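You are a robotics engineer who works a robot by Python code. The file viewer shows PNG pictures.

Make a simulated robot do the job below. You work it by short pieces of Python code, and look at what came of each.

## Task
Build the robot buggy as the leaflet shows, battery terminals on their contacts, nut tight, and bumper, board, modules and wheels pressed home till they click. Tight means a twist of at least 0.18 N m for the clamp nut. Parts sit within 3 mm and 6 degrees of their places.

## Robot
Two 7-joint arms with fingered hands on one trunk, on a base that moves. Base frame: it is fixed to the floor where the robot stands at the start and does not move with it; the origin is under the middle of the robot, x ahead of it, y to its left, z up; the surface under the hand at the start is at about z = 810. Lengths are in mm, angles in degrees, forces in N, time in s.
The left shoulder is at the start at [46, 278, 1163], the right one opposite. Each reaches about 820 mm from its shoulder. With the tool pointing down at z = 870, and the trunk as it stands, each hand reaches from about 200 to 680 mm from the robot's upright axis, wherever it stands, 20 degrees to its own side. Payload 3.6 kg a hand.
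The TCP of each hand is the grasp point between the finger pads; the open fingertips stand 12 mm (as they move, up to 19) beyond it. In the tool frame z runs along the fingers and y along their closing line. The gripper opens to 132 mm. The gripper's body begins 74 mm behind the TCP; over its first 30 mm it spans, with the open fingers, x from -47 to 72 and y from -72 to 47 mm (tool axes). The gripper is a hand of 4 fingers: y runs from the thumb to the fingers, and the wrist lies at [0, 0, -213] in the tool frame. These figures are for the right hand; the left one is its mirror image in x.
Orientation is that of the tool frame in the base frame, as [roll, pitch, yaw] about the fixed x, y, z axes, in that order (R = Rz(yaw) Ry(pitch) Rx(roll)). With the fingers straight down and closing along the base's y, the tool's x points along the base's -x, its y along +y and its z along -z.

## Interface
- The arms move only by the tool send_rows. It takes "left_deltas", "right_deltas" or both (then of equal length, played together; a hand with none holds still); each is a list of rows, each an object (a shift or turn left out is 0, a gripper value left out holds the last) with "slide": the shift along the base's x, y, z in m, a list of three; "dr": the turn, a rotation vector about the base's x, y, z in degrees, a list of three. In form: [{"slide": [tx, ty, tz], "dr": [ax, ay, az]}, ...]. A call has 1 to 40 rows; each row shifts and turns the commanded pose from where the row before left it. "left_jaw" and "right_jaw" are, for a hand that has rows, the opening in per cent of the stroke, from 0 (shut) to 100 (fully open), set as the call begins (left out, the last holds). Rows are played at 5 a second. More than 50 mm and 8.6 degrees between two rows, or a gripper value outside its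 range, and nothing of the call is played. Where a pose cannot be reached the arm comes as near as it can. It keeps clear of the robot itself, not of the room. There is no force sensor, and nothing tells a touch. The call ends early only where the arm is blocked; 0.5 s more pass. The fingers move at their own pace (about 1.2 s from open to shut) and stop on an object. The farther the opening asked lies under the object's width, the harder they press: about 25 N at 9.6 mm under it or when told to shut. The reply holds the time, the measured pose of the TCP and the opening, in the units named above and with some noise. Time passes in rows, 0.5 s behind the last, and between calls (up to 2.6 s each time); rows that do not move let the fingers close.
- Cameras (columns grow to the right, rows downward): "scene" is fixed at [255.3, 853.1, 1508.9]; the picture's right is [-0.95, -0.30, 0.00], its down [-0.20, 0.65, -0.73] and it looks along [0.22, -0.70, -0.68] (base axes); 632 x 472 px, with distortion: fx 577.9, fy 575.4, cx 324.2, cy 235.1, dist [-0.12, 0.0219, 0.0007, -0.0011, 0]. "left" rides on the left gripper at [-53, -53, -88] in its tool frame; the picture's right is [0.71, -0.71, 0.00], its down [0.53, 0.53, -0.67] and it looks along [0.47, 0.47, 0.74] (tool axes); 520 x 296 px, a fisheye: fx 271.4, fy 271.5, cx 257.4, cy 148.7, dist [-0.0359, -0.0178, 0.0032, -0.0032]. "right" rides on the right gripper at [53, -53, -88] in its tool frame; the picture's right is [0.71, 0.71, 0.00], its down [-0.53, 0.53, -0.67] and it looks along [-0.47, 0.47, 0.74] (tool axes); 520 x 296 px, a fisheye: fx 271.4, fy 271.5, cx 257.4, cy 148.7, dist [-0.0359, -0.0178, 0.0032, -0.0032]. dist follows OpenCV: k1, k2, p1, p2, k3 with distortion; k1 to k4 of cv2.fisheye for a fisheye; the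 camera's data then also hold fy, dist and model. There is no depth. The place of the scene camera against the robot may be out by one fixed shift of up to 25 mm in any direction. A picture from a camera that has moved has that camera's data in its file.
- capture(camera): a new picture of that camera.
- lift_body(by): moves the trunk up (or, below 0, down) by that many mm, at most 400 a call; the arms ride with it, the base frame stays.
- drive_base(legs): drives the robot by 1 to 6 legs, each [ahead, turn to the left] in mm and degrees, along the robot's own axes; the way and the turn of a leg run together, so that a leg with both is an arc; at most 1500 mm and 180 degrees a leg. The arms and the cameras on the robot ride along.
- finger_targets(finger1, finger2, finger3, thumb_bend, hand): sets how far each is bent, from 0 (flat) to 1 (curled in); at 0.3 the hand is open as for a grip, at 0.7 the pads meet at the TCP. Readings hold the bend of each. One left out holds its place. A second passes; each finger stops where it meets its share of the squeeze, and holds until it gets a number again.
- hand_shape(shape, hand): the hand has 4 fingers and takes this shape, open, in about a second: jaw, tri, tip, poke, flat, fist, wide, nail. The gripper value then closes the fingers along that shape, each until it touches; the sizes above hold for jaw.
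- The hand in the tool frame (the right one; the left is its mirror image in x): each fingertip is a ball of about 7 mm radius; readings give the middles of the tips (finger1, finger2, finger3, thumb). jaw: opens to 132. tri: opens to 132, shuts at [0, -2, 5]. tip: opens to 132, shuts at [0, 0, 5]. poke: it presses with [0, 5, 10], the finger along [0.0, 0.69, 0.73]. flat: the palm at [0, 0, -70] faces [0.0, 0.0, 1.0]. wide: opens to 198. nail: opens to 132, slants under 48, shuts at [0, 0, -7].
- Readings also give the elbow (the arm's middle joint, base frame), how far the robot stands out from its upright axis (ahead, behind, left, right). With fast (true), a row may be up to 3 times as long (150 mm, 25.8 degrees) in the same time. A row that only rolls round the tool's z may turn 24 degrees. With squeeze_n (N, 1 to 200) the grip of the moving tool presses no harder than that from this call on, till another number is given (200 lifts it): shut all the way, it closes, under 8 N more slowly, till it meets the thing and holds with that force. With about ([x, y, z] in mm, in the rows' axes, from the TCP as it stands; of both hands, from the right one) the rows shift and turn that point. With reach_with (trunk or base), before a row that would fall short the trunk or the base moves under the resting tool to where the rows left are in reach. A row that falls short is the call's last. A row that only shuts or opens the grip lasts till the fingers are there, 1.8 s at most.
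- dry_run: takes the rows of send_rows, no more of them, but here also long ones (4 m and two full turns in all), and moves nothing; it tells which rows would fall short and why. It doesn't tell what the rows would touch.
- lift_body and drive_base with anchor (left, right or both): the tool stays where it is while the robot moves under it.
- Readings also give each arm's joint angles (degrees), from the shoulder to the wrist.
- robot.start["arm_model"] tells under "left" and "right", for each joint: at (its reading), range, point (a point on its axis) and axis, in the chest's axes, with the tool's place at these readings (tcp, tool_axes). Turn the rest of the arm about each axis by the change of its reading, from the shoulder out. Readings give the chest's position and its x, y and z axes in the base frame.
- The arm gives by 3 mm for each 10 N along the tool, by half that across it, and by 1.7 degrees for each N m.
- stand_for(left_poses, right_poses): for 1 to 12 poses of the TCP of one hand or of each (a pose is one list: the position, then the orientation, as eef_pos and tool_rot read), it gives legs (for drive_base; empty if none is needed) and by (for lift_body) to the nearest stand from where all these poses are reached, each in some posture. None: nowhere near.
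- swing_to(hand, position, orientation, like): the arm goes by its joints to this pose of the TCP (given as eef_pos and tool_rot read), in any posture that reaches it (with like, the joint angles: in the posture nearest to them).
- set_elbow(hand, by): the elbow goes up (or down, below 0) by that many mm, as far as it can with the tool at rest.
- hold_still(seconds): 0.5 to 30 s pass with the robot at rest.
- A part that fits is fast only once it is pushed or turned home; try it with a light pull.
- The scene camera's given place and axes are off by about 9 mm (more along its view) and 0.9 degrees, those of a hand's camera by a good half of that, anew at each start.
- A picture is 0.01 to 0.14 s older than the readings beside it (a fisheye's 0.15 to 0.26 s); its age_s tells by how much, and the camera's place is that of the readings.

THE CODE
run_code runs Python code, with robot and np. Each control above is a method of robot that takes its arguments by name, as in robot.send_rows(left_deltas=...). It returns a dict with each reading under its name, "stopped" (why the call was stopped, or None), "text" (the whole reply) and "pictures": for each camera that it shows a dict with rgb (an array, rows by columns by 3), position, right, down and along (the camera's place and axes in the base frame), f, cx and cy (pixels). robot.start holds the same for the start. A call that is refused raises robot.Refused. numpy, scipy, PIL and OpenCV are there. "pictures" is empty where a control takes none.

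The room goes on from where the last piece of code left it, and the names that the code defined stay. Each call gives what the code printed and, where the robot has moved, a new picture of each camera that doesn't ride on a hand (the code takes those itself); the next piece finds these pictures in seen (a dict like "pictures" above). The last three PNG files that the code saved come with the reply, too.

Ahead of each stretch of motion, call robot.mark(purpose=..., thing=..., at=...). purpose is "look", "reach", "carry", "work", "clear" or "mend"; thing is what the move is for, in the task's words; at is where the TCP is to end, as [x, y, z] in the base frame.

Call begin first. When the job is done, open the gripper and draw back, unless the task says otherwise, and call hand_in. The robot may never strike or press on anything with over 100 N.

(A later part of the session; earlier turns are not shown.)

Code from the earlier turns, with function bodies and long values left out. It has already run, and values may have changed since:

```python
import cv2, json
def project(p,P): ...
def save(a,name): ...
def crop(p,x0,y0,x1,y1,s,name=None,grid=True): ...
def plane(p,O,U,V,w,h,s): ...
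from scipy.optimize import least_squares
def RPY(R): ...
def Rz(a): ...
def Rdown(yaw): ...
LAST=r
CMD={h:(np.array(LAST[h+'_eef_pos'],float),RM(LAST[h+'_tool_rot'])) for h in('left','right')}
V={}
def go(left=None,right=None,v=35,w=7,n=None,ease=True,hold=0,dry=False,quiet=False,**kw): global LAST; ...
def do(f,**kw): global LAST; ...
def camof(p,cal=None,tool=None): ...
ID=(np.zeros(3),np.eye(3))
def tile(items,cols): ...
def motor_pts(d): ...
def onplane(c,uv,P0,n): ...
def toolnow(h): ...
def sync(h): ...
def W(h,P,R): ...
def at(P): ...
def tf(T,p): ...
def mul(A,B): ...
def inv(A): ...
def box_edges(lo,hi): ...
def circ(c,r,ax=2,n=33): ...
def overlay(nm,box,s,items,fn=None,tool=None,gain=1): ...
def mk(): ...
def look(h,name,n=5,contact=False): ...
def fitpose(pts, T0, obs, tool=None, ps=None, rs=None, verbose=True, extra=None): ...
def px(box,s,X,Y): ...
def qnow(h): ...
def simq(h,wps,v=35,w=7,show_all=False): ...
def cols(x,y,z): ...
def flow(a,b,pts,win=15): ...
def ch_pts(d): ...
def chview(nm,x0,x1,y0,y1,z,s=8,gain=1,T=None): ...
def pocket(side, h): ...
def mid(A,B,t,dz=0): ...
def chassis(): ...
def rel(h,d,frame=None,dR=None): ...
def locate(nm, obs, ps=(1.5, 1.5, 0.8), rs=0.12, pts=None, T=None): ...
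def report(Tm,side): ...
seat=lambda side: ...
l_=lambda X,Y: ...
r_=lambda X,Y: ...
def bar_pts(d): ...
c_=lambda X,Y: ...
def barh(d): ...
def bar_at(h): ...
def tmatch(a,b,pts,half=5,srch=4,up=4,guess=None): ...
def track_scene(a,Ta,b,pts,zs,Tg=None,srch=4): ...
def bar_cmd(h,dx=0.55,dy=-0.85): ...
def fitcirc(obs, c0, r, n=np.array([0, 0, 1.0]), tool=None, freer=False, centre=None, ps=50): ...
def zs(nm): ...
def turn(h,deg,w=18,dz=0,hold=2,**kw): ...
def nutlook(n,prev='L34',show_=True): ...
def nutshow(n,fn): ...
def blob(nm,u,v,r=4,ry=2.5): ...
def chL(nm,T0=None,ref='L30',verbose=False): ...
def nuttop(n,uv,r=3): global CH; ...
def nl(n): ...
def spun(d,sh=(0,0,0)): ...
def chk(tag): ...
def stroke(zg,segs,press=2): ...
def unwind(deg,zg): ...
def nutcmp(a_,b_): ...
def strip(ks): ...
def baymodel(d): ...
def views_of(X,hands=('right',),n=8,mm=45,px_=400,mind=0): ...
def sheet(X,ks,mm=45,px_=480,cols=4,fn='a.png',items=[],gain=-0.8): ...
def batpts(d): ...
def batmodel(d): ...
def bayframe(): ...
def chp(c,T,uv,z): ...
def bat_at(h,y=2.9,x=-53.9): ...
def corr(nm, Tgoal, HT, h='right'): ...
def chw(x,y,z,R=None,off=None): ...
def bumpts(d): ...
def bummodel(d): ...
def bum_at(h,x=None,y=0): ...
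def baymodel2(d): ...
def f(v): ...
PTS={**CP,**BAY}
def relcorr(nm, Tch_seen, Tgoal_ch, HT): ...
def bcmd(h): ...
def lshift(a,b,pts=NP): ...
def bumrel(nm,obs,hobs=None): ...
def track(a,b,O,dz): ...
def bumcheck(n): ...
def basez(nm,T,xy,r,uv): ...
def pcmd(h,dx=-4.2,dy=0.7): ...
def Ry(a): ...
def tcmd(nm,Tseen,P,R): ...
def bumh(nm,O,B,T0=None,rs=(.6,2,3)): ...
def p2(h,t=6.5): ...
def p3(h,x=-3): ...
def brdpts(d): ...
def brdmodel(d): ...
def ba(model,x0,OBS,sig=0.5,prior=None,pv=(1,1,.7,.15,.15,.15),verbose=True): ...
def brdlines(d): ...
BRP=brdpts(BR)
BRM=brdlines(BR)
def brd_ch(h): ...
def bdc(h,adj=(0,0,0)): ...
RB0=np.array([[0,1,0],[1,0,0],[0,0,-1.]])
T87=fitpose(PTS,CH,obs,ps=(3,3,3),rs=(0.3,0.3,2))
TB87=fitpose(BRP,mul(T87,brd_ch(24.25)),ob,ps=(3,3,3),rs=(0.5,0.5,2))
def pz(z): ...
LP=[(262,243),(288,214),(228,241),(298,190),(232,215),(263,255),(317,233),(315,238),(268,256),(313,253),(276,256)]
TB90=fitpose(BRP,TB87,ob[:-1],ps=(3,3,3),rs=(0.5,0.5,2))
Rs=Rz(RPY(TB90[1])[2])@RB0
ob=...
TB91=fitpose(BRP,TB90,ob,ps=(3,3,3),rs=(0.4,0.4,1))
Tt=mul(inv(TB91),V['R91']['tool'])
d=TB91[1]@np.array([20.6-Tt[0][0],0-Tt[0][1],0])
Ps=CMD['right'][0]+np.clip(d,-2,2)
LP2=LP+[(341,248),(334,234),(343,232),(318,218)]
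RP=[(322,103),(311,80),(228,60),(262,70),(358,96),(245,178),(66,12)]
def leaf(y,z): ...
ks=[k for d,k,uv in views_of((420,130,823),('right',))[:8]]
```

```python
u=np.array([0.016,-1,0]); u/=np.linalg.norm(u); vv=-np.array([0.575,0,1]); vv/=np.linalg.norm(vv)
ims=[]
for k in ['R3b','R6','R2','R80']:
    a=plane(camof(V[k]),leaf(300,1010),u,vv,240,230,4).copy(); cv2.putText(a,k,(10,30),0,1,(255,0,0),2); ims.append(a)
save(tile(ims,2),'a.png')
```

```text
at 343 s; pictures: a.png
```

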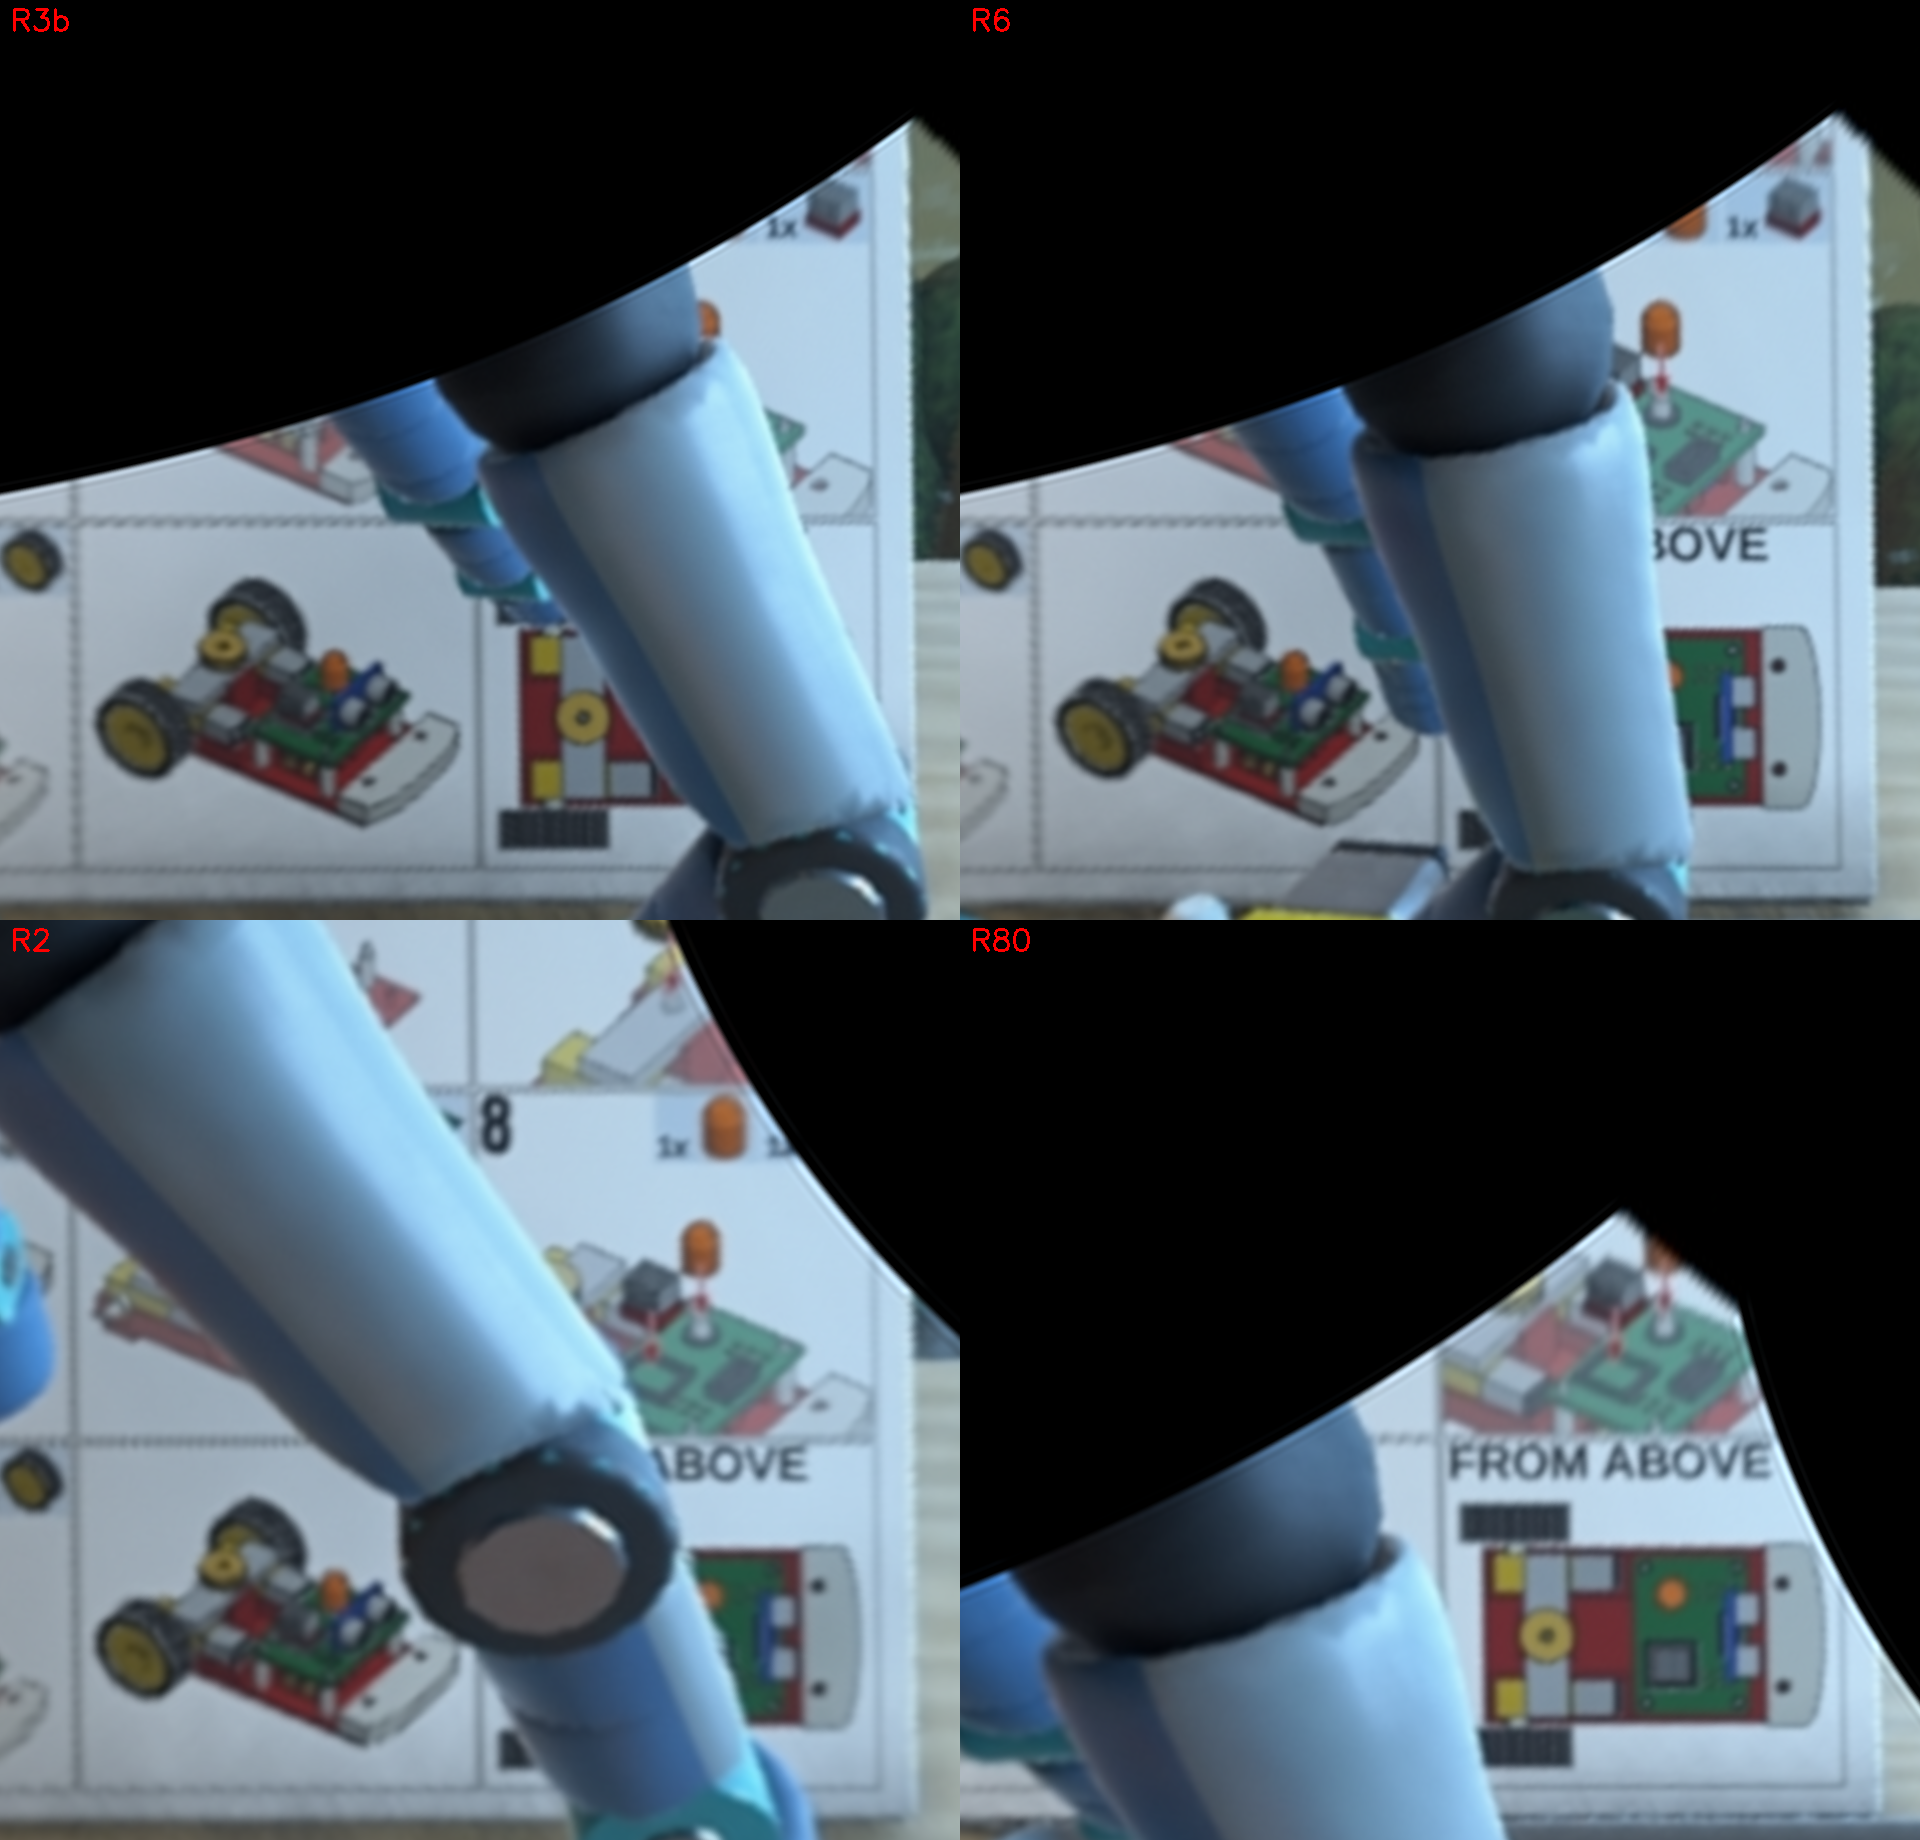

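```python
def orange(nm,X,r=22,up=6):
    c=camof(V[nm]); u,v=np.round(project(c,np.array(X,float))); a=crop(V[nm],u-r,v-r,u+r,v+r,up,grid=False).astype(float)
    s=(a[...,0]-a[...,2])/(a.sum(2)+30); m=(s>0.5*(np.percentile(s,97)+np.median(s))).astype(np.uint8)
    n,lab,st,ce=cv2.connectedComponentsWithStats(m); k=1+np.argmax(st[1:,4]); m=(lab==k).astype(np.uint8)
    cs=max(cv2.findContours(m,cv2.RETR_EXTERNAL,cv2.CHAIN_APPROX_NONE)[0],key=len)[:,0,:].astype(float)
    return (cs+0.5)/up+[u-r,v-r]-0.5
def knobpts(r,h,hd):
    th=np.linspace(0,2*np.pi,48,endpoint=False); o=[np.c_[r*np.cos(th),r*np.sin(th),0*th]]
    for a in np.linspace(0,np.pi/2,10): o.append(np.c_[r*np.cos(a)*np.cos(th),r*np.cos(a)*np.sin(th),0*th+h-hd+hd*np.sin(a)])
    return np.concatenate(o)
DIRS=np.array([[np.cos(t),np.sin(t)] for t in np.linspace(0,2*np.pi,16,endpoint=False)]).T
ks=['R21','R20','R61','R60','R87','R91','S86']; X0=(420,130,823)
sup={k:(orange(k,X0)@DIRS).max(0) for k in ks}
def f(x):
    o=[]
    for i,k in enumerate(ks):
        e=x[6+2*i:8+2*i]; o.append((((project(camof(V[k]),knobpts(*x[3:6])+x[:3])+e)@DIRS).max(0)-sup[k])/0.3); o.append(e/1.2)
    o.append([(x[2]-813.7)/0.7]); return np.concatenate(o)
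s=least_squares(f,np.r_[420,130,813.7,7.5,21,7,np.zeros(2*len(ks))],loss='soft_l1'); print(s.x[:6],s.x[6:].reshape(-1,2)); KN=s.x[:6].copy()
def knobm(r,h,hd):
    th=np.linspace(0,2*np.pi,33); a=np.linspace(0,np.pi,17)
    return [np.c_[r*np.cos(th),r*np.sin(th),0*th+z] for z in(0,h-hd)]+[np.c_[r*np.cos(a),0*a,h-hd+hd*np.sin(a)],np.c_[0*a,r*np.cos(a),h-hd+hd*np.sin(a)]]
sheet(np.array(X0,float),ks,mm=25,items=[((KN[:3],np.eye(3)),knobm(*KN[3:]))])
for yaw in (-24,-114,-159,66):
    print(yaw); simq('right',[rel('right',[0,0,50]),(np.array([430,160,880.]),Rdown((yaw-158.5)/2 if yaw<0 else -50)),(np.array([420,130,830.]),Rdown(yaw))])
```

```text
[419.16 132.28 814.33   6.82  20.1    5.97] [[ 0.82  0.53]
 [ 1.21  0.68]
 [-1.09 -0.16]
 [-0.32  0.46]
 [-1.21  0.52]
 [-0.78 -0.22]
 [-0.14  0.77]]
-24
right end q [ 55.  61. -72. 136.  66. -85.  29.] worst 0.0 min [  55.   12.  -72.   70.   66. -102.   29.] max [ 78.  61. -58. 136.  75. -85. 146.] elbow [ 420. -157. 1079.]
-114
right end q [ 46.  58. -63. 136.  65. -92. 116.] worst 0.0 min [  46.   12.  -63.   70.   65. -103.  116.] max [ 77.  58. -56. 136.  73. -92. 149.] elbow [ 405. -159. 1045.]
-159
right end q [ 42.  56. -57. 136.  63. -96. 159.] worst 0.0 min [  42.   12.  -60.   70.   63. -104.  145.] max [ 78.  56. -54. 136.  73. -96. 164.] elbow [ 394. -158. 1024.]
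66
right end q [ 62.  62. -81. 136.  67. -79. -58.] worst 0.0 min [  59.   12.  -81.   70.   67. -101.  -58.] max [ 78.  62. -58. 136.  76. -79. 146.] elbow [ 432. -152. 1107.]
at 343 s; pictures: a.png
```

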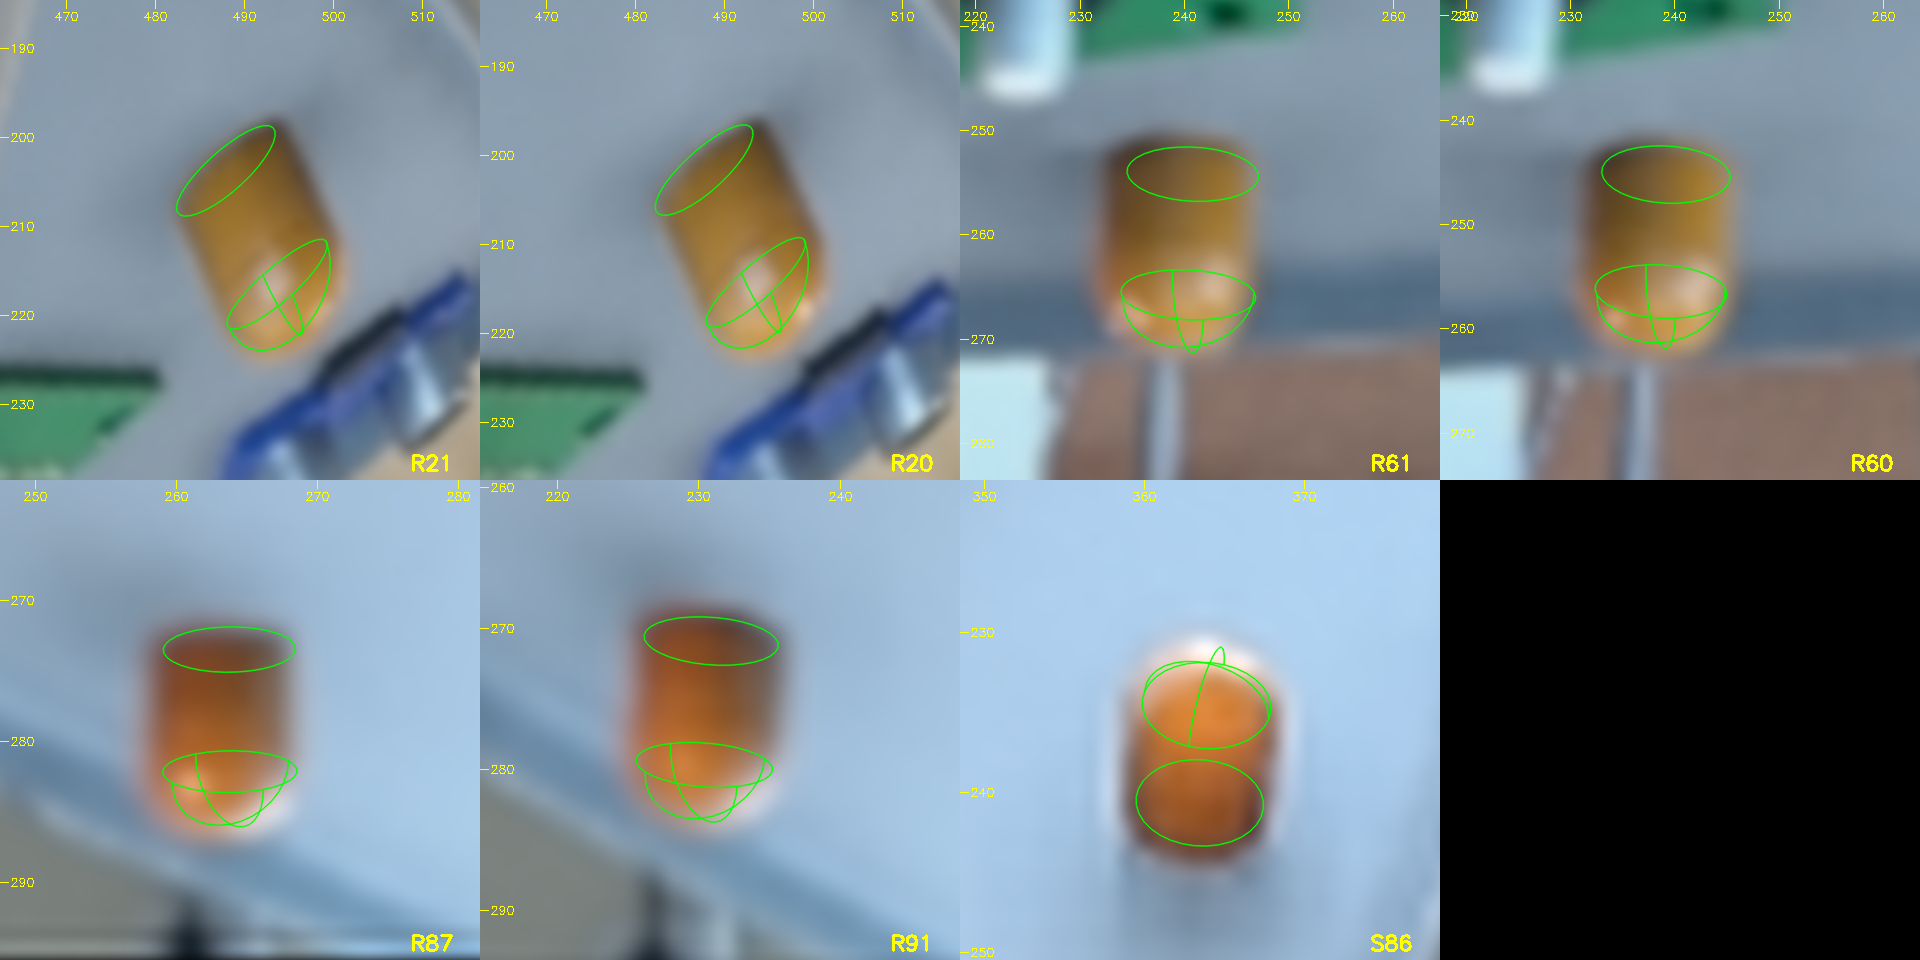

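```python
robot.mark(purpose='clear',thing='board',at=[float(x) for x in Ps+[0,0,40]])
go(right=[(Ps+[0,0,0.5],Rs)],n=3,hold=0,quiet=True)
go(right=[(Ps+[0,0,0.5],Rs)],n=1,hold=1,right_jaw=15,quiet=True)
go(right=[(Ps+[0,0,14],Rs),(Ps+[-8,-12,42],Rz(10)@Rs)],v=20,quiet=True)
do(robot.hand_shape,shape='jaw',hand='right')
look('left','L94',n=8); look('right','R94')
print(lshift('L91','L94',LP2))
RK=Rdown(-54)
robot.mark(purpose='reach',thing='knob',at=[419.3,132.3,829.5])
wp=[W('right',[480,230,905],Rdown(-95)),W('right',[423,138,880],Rdown(-58)),W('right',[419.3,132.3,858],RK)]
go(right=wp,dry=True,v=35,w=8)
go(right=wp,v=35,w=8,hold=3,right_jaw=22)
look('right','R95'); print(zs('R95'),LAST['right_fingertips'])
save(overlay('R95',(0,0,520,296),3,[((KN[:3],np.eye(3)),knobm(7.5,22,7))],gain=-0.8),'a.png')
```

```text
[[-0.65, -0.07, 0.78], [-0.43, -0.47, 0.97], [-0.56, -0.82, 0.98], [-0.57, -0.73, 0.96], [-0.51, -0.11, 0.98], [-0.53, -0.09, 0.99], [-0.29, -0.67, 0.95], [-0.11, -0.12, 0.92], [-0.29, -0.19, 0.98], [-0.46, -0.22, 0.98], [-0.54, -0.15, 0.99], [-0.26, -0.19, 0.98], [-0.19, -0.47, 0.98], [-0.03, -0.11, 0.99], [-0.28, -0.58, 0.82]]
15 rows; every row is in reach
right fingertips at the last pose, as now bent (base frame): [[376.0, 192.0, 853.0], [477.0, 174.0, 852.0], [460.0, 77.0, 850.0], [361.0, 90.0, 852.0]]
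right: pos [419.6 133.9 857.4] err [ 0.9  2.8 -0.6] rot err [ 0.14 -0.02 -0.1 ] open 29.3 bend [0.62, 0.62, 0.61, 0.61] q [53.2, 59.8, -64.0, 138.3, 70.7, -91.3, 59.6]
[858.    -1.75   3.33  -0.16   0.9    2.8   -0.6    0.02   0.12   0.01] [[21.2, 0.3, 4.6], [-0.6, 20.8, 5.2], [-20.2, -0.6, 5.0], [0.5, -22.1, 4.2]]
at 352 s; pictures: scene, a.png
```

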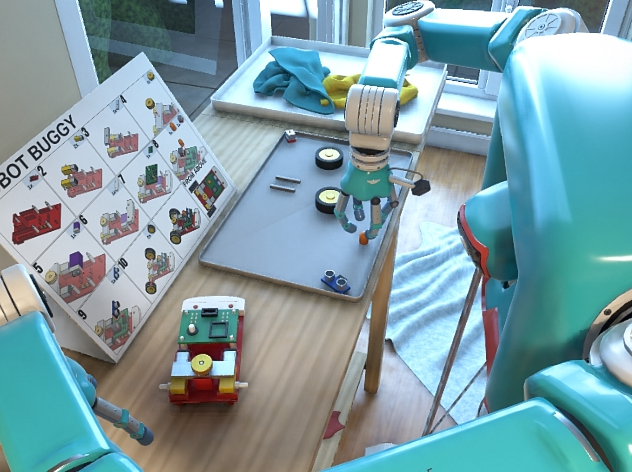

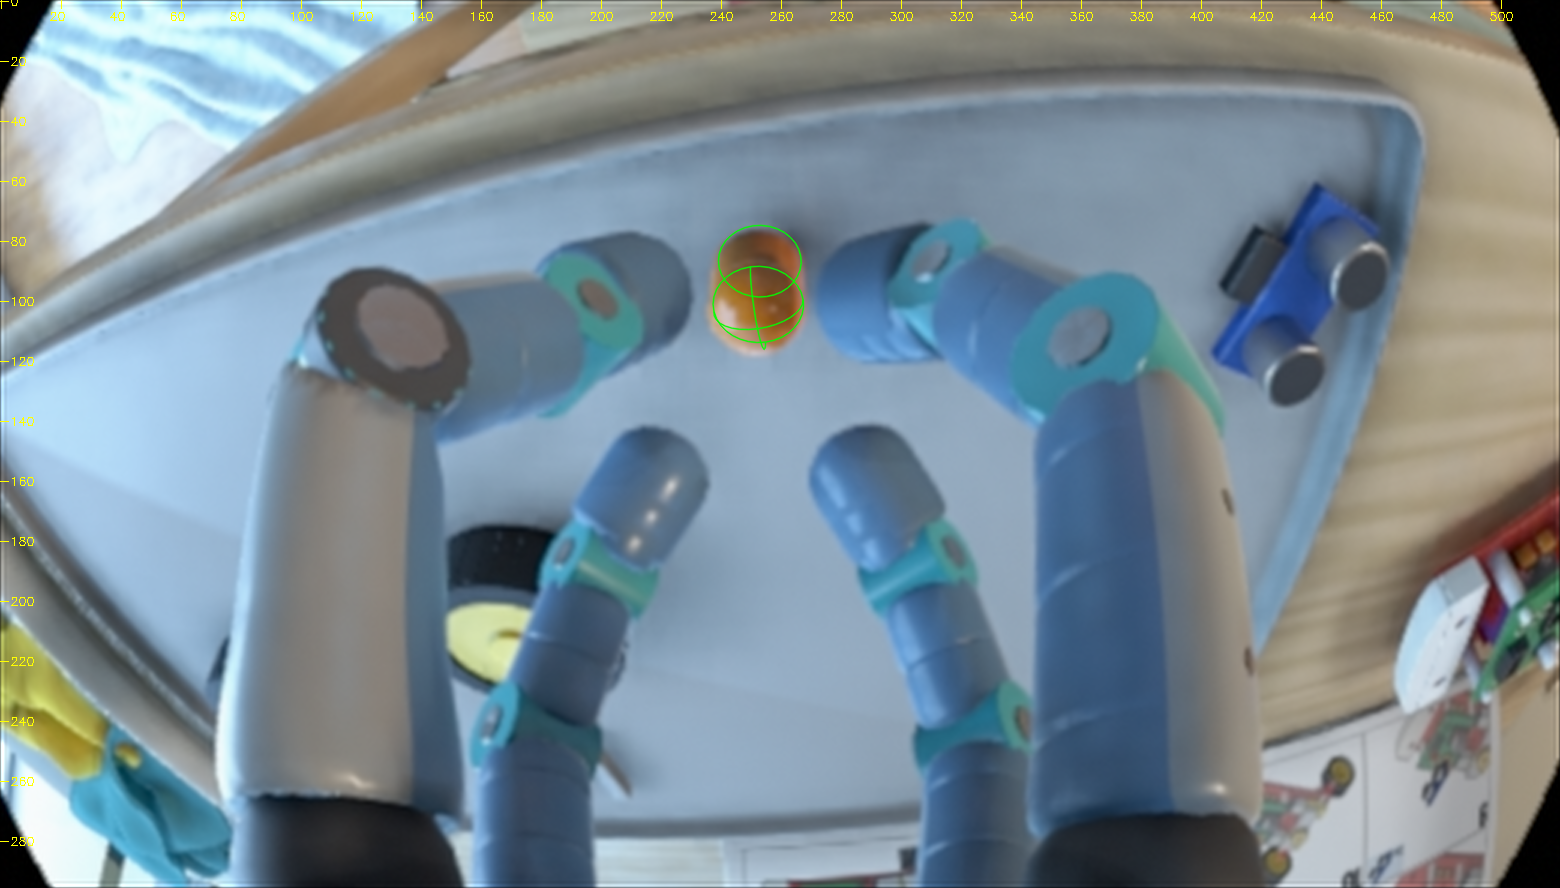

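```python
def fitknob(nm,X0,tool=None,free=(0,1),dims=(7.5,22,7),r=30):
    c=camof(V[nm],tool=tool); Xw=X0 if tool is None else None
    su=(orange(nm,np.array(X0)+[0,0,10],r)@DIRS).max(0)
    def f(x):
        X=np.array(X0,float); X[list(free)]+=x[:len(free)]
        return np.r_[((project(c,knobpts(*x[-3:])+X)@DIRS).max(0)-su)/0.4,(x[-3:]-dims)/np.array([0.4,0.7,0.7])]
    s=least_squares(f,np.r_[np.zeros(len(free)),dims],loss='soft_l1'); print(s.x,np.round(s.fun*0.4,1)); X=np.array(X0,float); X[list(free)]+=s.x[:len(free)]; return X
Xk=fitknob('R95',[419.2,132.3,813.9]); print(Xk,V['R95']['tool'][0])
Pk=CMD['right'][0].copy(); Pk[:2]+=Xk[:2]-V['R95']['tool'][0][:2]; Pk[2]=829.5
go(right=[(Pk+[0,0,14],RK),(Pk,RK)],v=10,hold=1)
go(right=[(Pk,RK)],n=1,hold=3,right_jaw=0,squeeze_n=10)
look('right','R96',contact=True); print(zs('R96'),LAST['right_fingertips'])
save(crop(V['R96'],150,40,370,220,6),'a.png')
```

```text
[ 1.7  -0.16  7.56 19.52  7.3 ] [ 0.4  0.1 -0.2 -0.8  0.2  0.8  0.5 -0.3 -0.8 -0.2  0.1  0.5  0.4 -0.1 -0.3 -0.2  0.1 -1.4  0.2]
[420.9  132.14 813.9 ] [418.71 132.83 857.96]
right: pos [422.3 132.  829.6] err [1.41 1.59 0.1 ] rot err [ 0.14 -0.02 -0.1 ] open 29.3 bend [0.62, 0.62, 0.61, 0.61] q [50.4, 58.7, -66.6, 135.6, 65.8, -89.2, 57.7]
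right: pos [422.4 131.8 829.8] err [1.51 1.39 0.3 ] rot err [ 0.14 -0.02 -0.1 ] open 10.1 bend [0.67, 0.67, 0.67, 0.67] q [50.4, 58.7, -66.6, 135.6, 65.8, -89.2, 57.7]
[829.5   -0.02   1.73   0.01   1.51   1.39   0.3    0.02  -0.01   0.1 ] [[11.2, -0.1, 5.8], [-0.3, 11.1, 5.6], [-11.9, 0.1, 4.7], [0.0, -10.9, 5.6]]
at 355 s; pictures: scene, a.png
```

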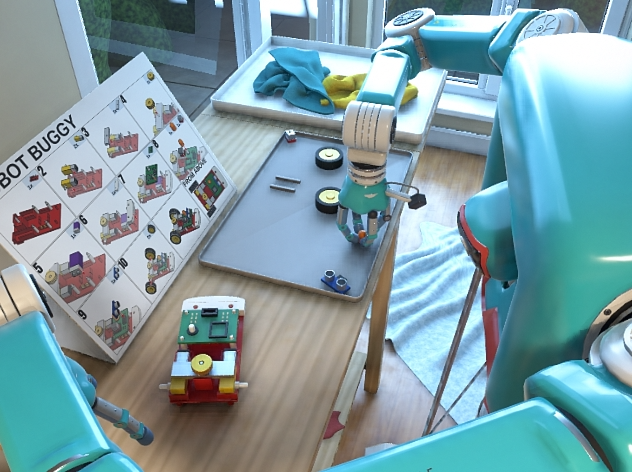

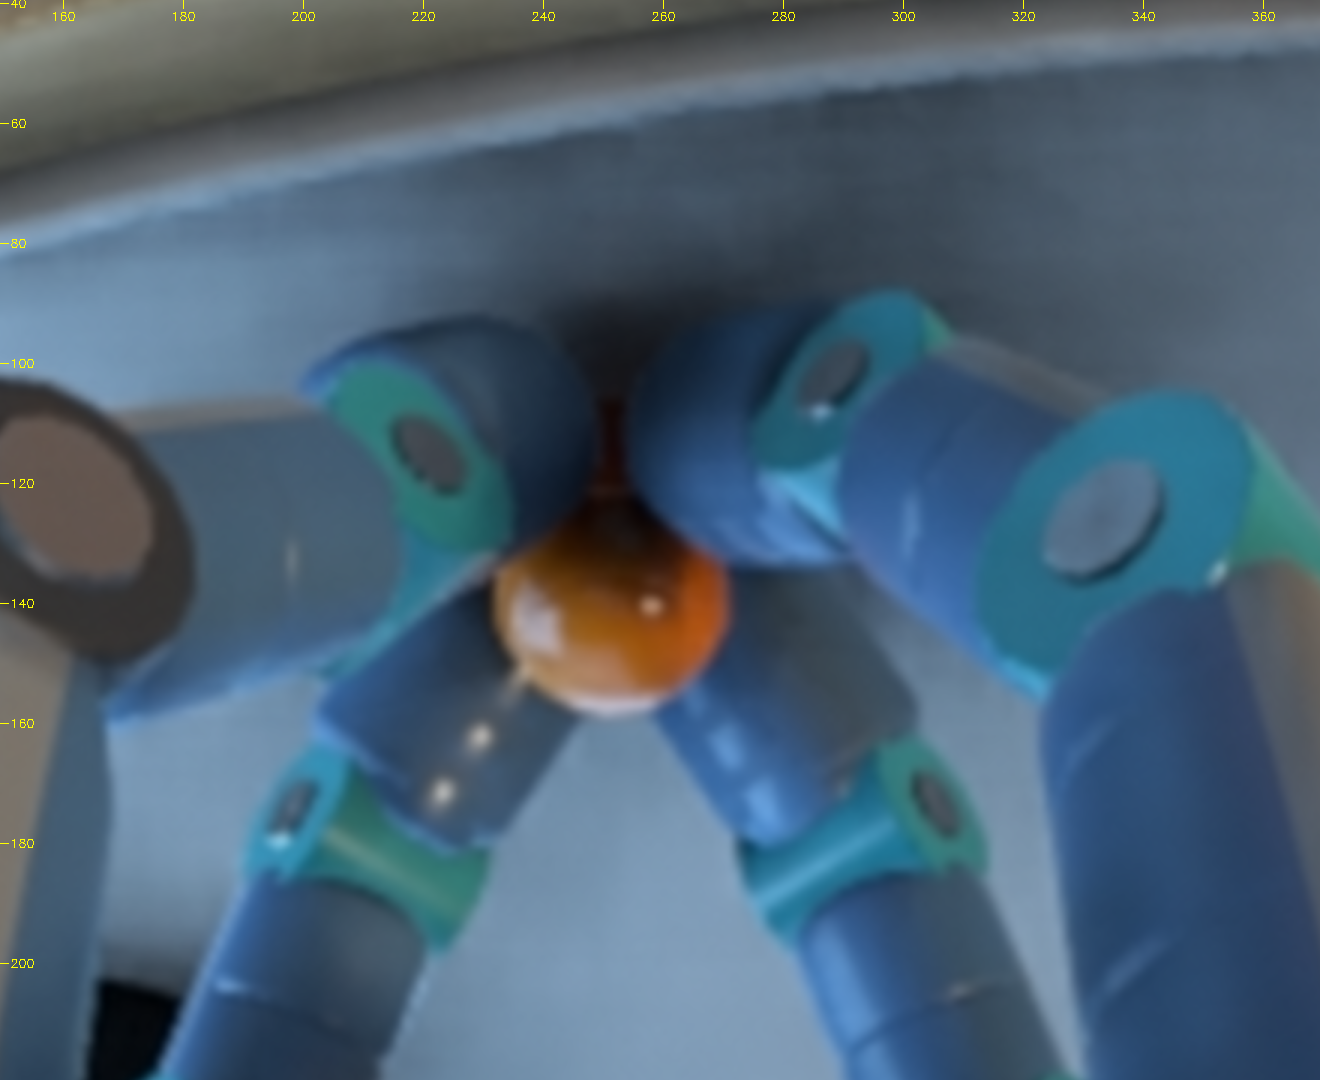

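```python
Xp=tf(TB91,BRP['post']); print(Xp, tf(mul(T87,brd_ch(24.25)),BRP['post']))
Xp=np.array([Xp[0]-0.3,Xp[1],865.0])
robot.mark(purpose='carry',thing='knob',at=[float(Xp[0]),float(Xp[1]),871.0])
go(right=[(Pk+[0,0,22],RK),W('right',[440,170,895],RK),W('right',[565,395,908],RK),W('right',Xp+[0,0,25],RK)],v=32,hold=4)
look('right','R97'); look('left','L97',n=10); print(zs('R97'),LAST['right_fingertips'])
save(crop(V['R97'],60,0,440,240,4.5),'a.png'); save(crop(V['L97'],250,200,380,296,12),'b.png')
```

```text
[582.5  425.25 864.63] [581.93 425.   865.43]
right: pos [581.7 425.7 890.7] err [0.1  1.65 0.7 ] rot err [ 0.14 -0.02 -0.1 ] open 9.7 bend [0.67, 0.67, 0.67, 0.67] q [82.9, 5.8, -65.0, 56.1, 75.0, -91.2, 37.0]
[890.    -0.91   2.56  -0.16   0.1    1.65   0.7    0.09   0.03   0.07] [[11.2, -0.1, 5.8], [-0.3, 11.1, 5.6], [-12.5, 0.2, 4.9], [0.0, -10.9, 5.6]]
at 359 s; pictures: scene, a.png, b.png
```

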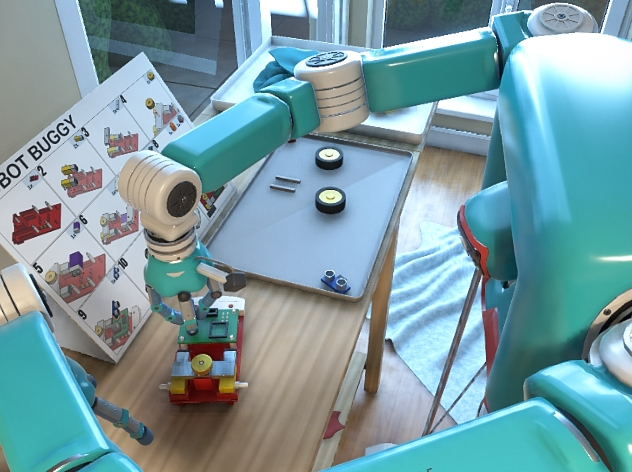

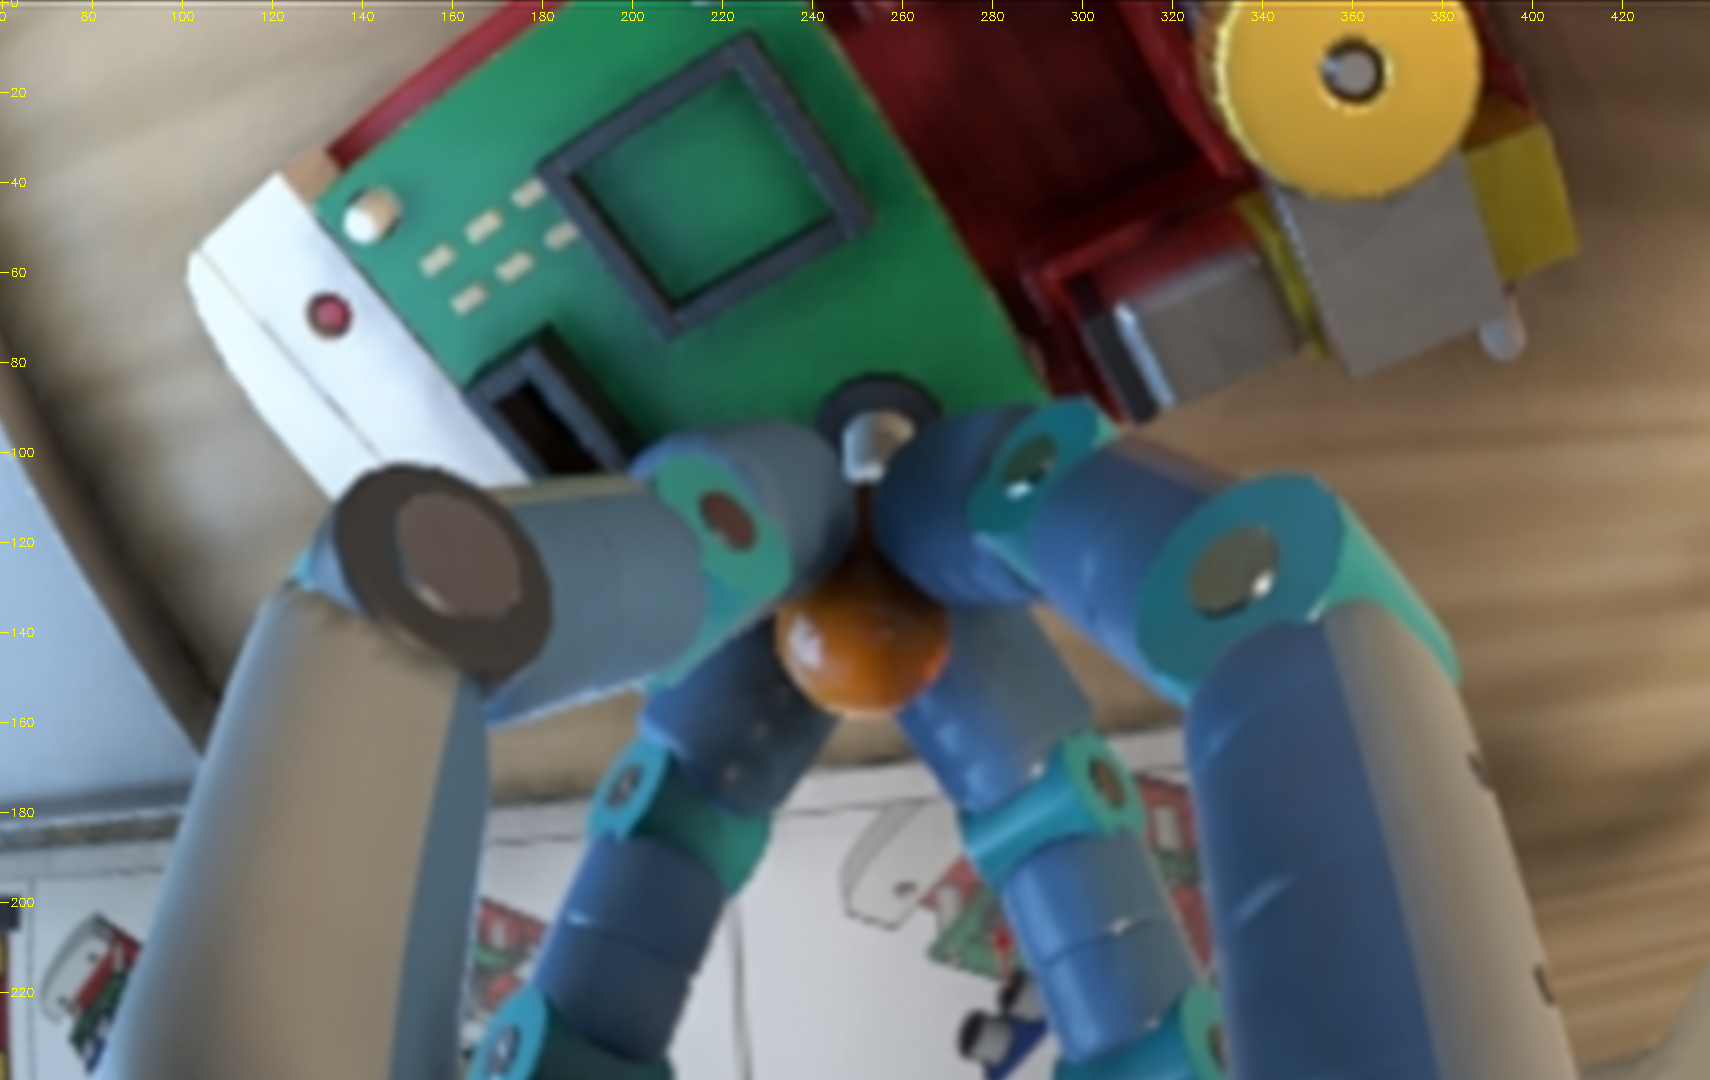

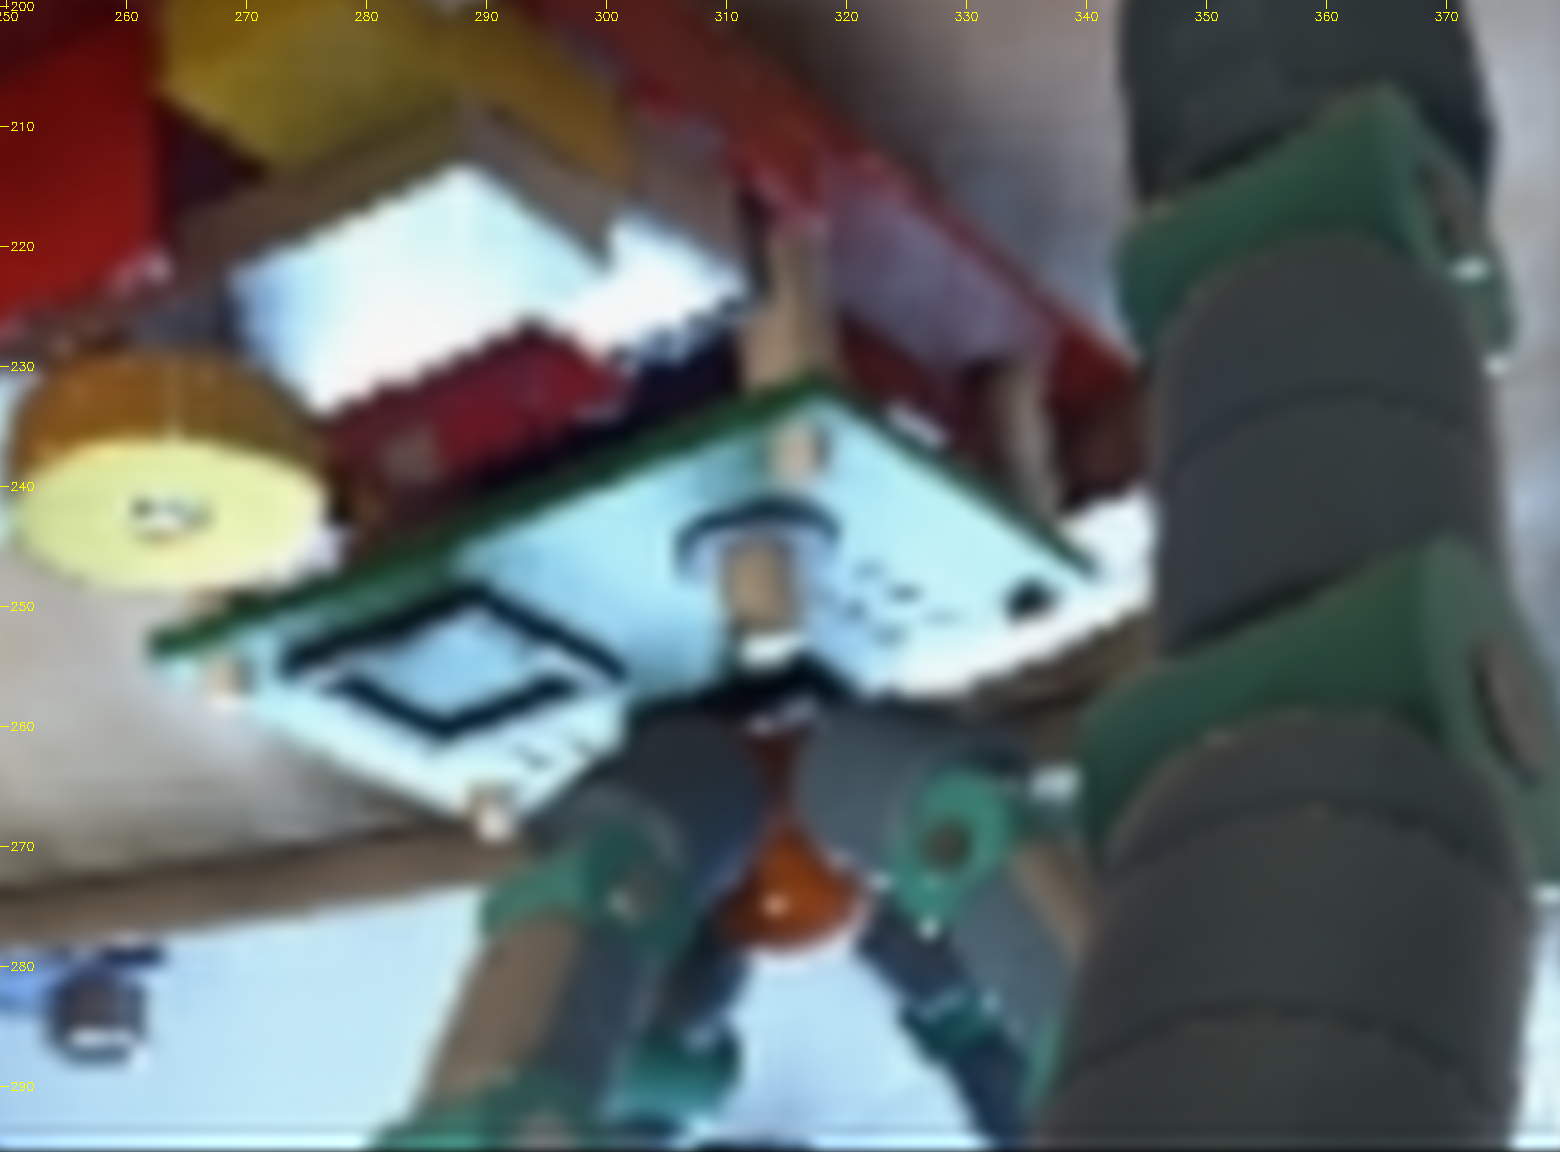

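```python
ob=[('R97','cFR',(129.3,46)),('R97','hFR',(143.3,46.3)),('R97','qFR',(178.3,37)),('R97','qRR',(225.6,6.3)),('R97','qRL',(253.3,49.5)),('R97','qFL',(208.3,75)),('R97','sFR',(162.8,87)),('R97','sRR',(179.8,76),1.5)]
TB97=fitpose(BRP,TB91,ob,ps=(3,3,3),rs=(0.3,0.3,1))
obs=[('R97','FR',(140,49.5)),('R97','stud2',(360.7,15.5)),('R97','uhr',(132.5,69.3)),('R97','urr',(121.3,38.3)),('R97','ufr',(102,57))]
T97=fitpose(PTS,T87,obs,ps=(3,3,3),rs=(0.3,0.3,1))
x=mul(inv(T97),TB97); print('board in chassis',x[0],RPY(x[1]))
print('tool in board',mul(inv(TB97),V['R97']['tool'])[0])
c=camof(V['R97'],tool=ID)
for z in (-1,0,1,2,3): print(z,onplane(c,np.array([251.3,141.]),np.array([0,0,z]),np.array([0,0,1.])))
for z in (14,15.6,17): print(z,onplane(c,np.array([251.3,106.3]),np.array([0,0,z]),np.array([0,0,1.])))
def cyl(r,z0,z1,c=(0,0)):
    th=np.linspace(0,2*np.pi,33); return [np.c_[c[0]+r*np.cos(th),c[1]+r*np.sin(th),0*th+z] for z in(z0,z1)]
POSTM=cyl(4.2,2,10.6,BRP['post'])+cyl(8,0,2,BRP['post'])
TK=mul(V['R97']['tool'],(np.array([0,0,15.6]),np.diag([1,-1,-1.])))
save(overlay('R97',(160,0,300,170),9,[(TB97,BRM+POSTM),(TK,knobm(7.5,21.5,7.3))],gain=-0.7),'a.png')
```

```text
d [ 0.71  1.32  1.05 -0.   -0.    0.85] +- [0.32 0.33 0.74 0.29 0.3  0.41]
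res [('cFR', [0.2, -1.3]), ('hFR', [-0.0, 0.2]), ('qFR', [0.0, 0.8]), ('qRR', [0.2, 0.7]), ('qRL', [0.5, -1.4]), ('qFL', [-1.2, -0.3]), ('sFR', [0.1, 0.4]), ('sRR', [-1.3, 0.8])]
d [ 1.52  0.64  0.17 -0.13  0.01 -0.02] +- [0.28 0.28 0.48 0.3  0.29 0.21]
res [('FR', [-0.5, 0.4]), ('stud2', [0.0, -0.1]), ('uhr', [-0.0, 0.4]), ('urr', [0.2, -0.2]), ('ufr', [0.4, -0.8])]
board in chassis [-55.47  -0.01  28.12] [0.04 0.05 0.5 ]
tool in board [-8.9  19.46 35.87]
-1 [-1.13  0.62 -1.  ]
0 [-1.76  1.2   0.  ]
1 [-2.39  1.78  1.  ]
2 [-3.01  2.36  2.  ]
3 [-3.64  2.95  3.  ]
14 [ 3.85 -4.64 14.  ]
15.6 [ 3.08 -3.94 15.6 ]
17 [ 2.4  -3.32 17.  ]
at 359 s; pictures: a.png
```

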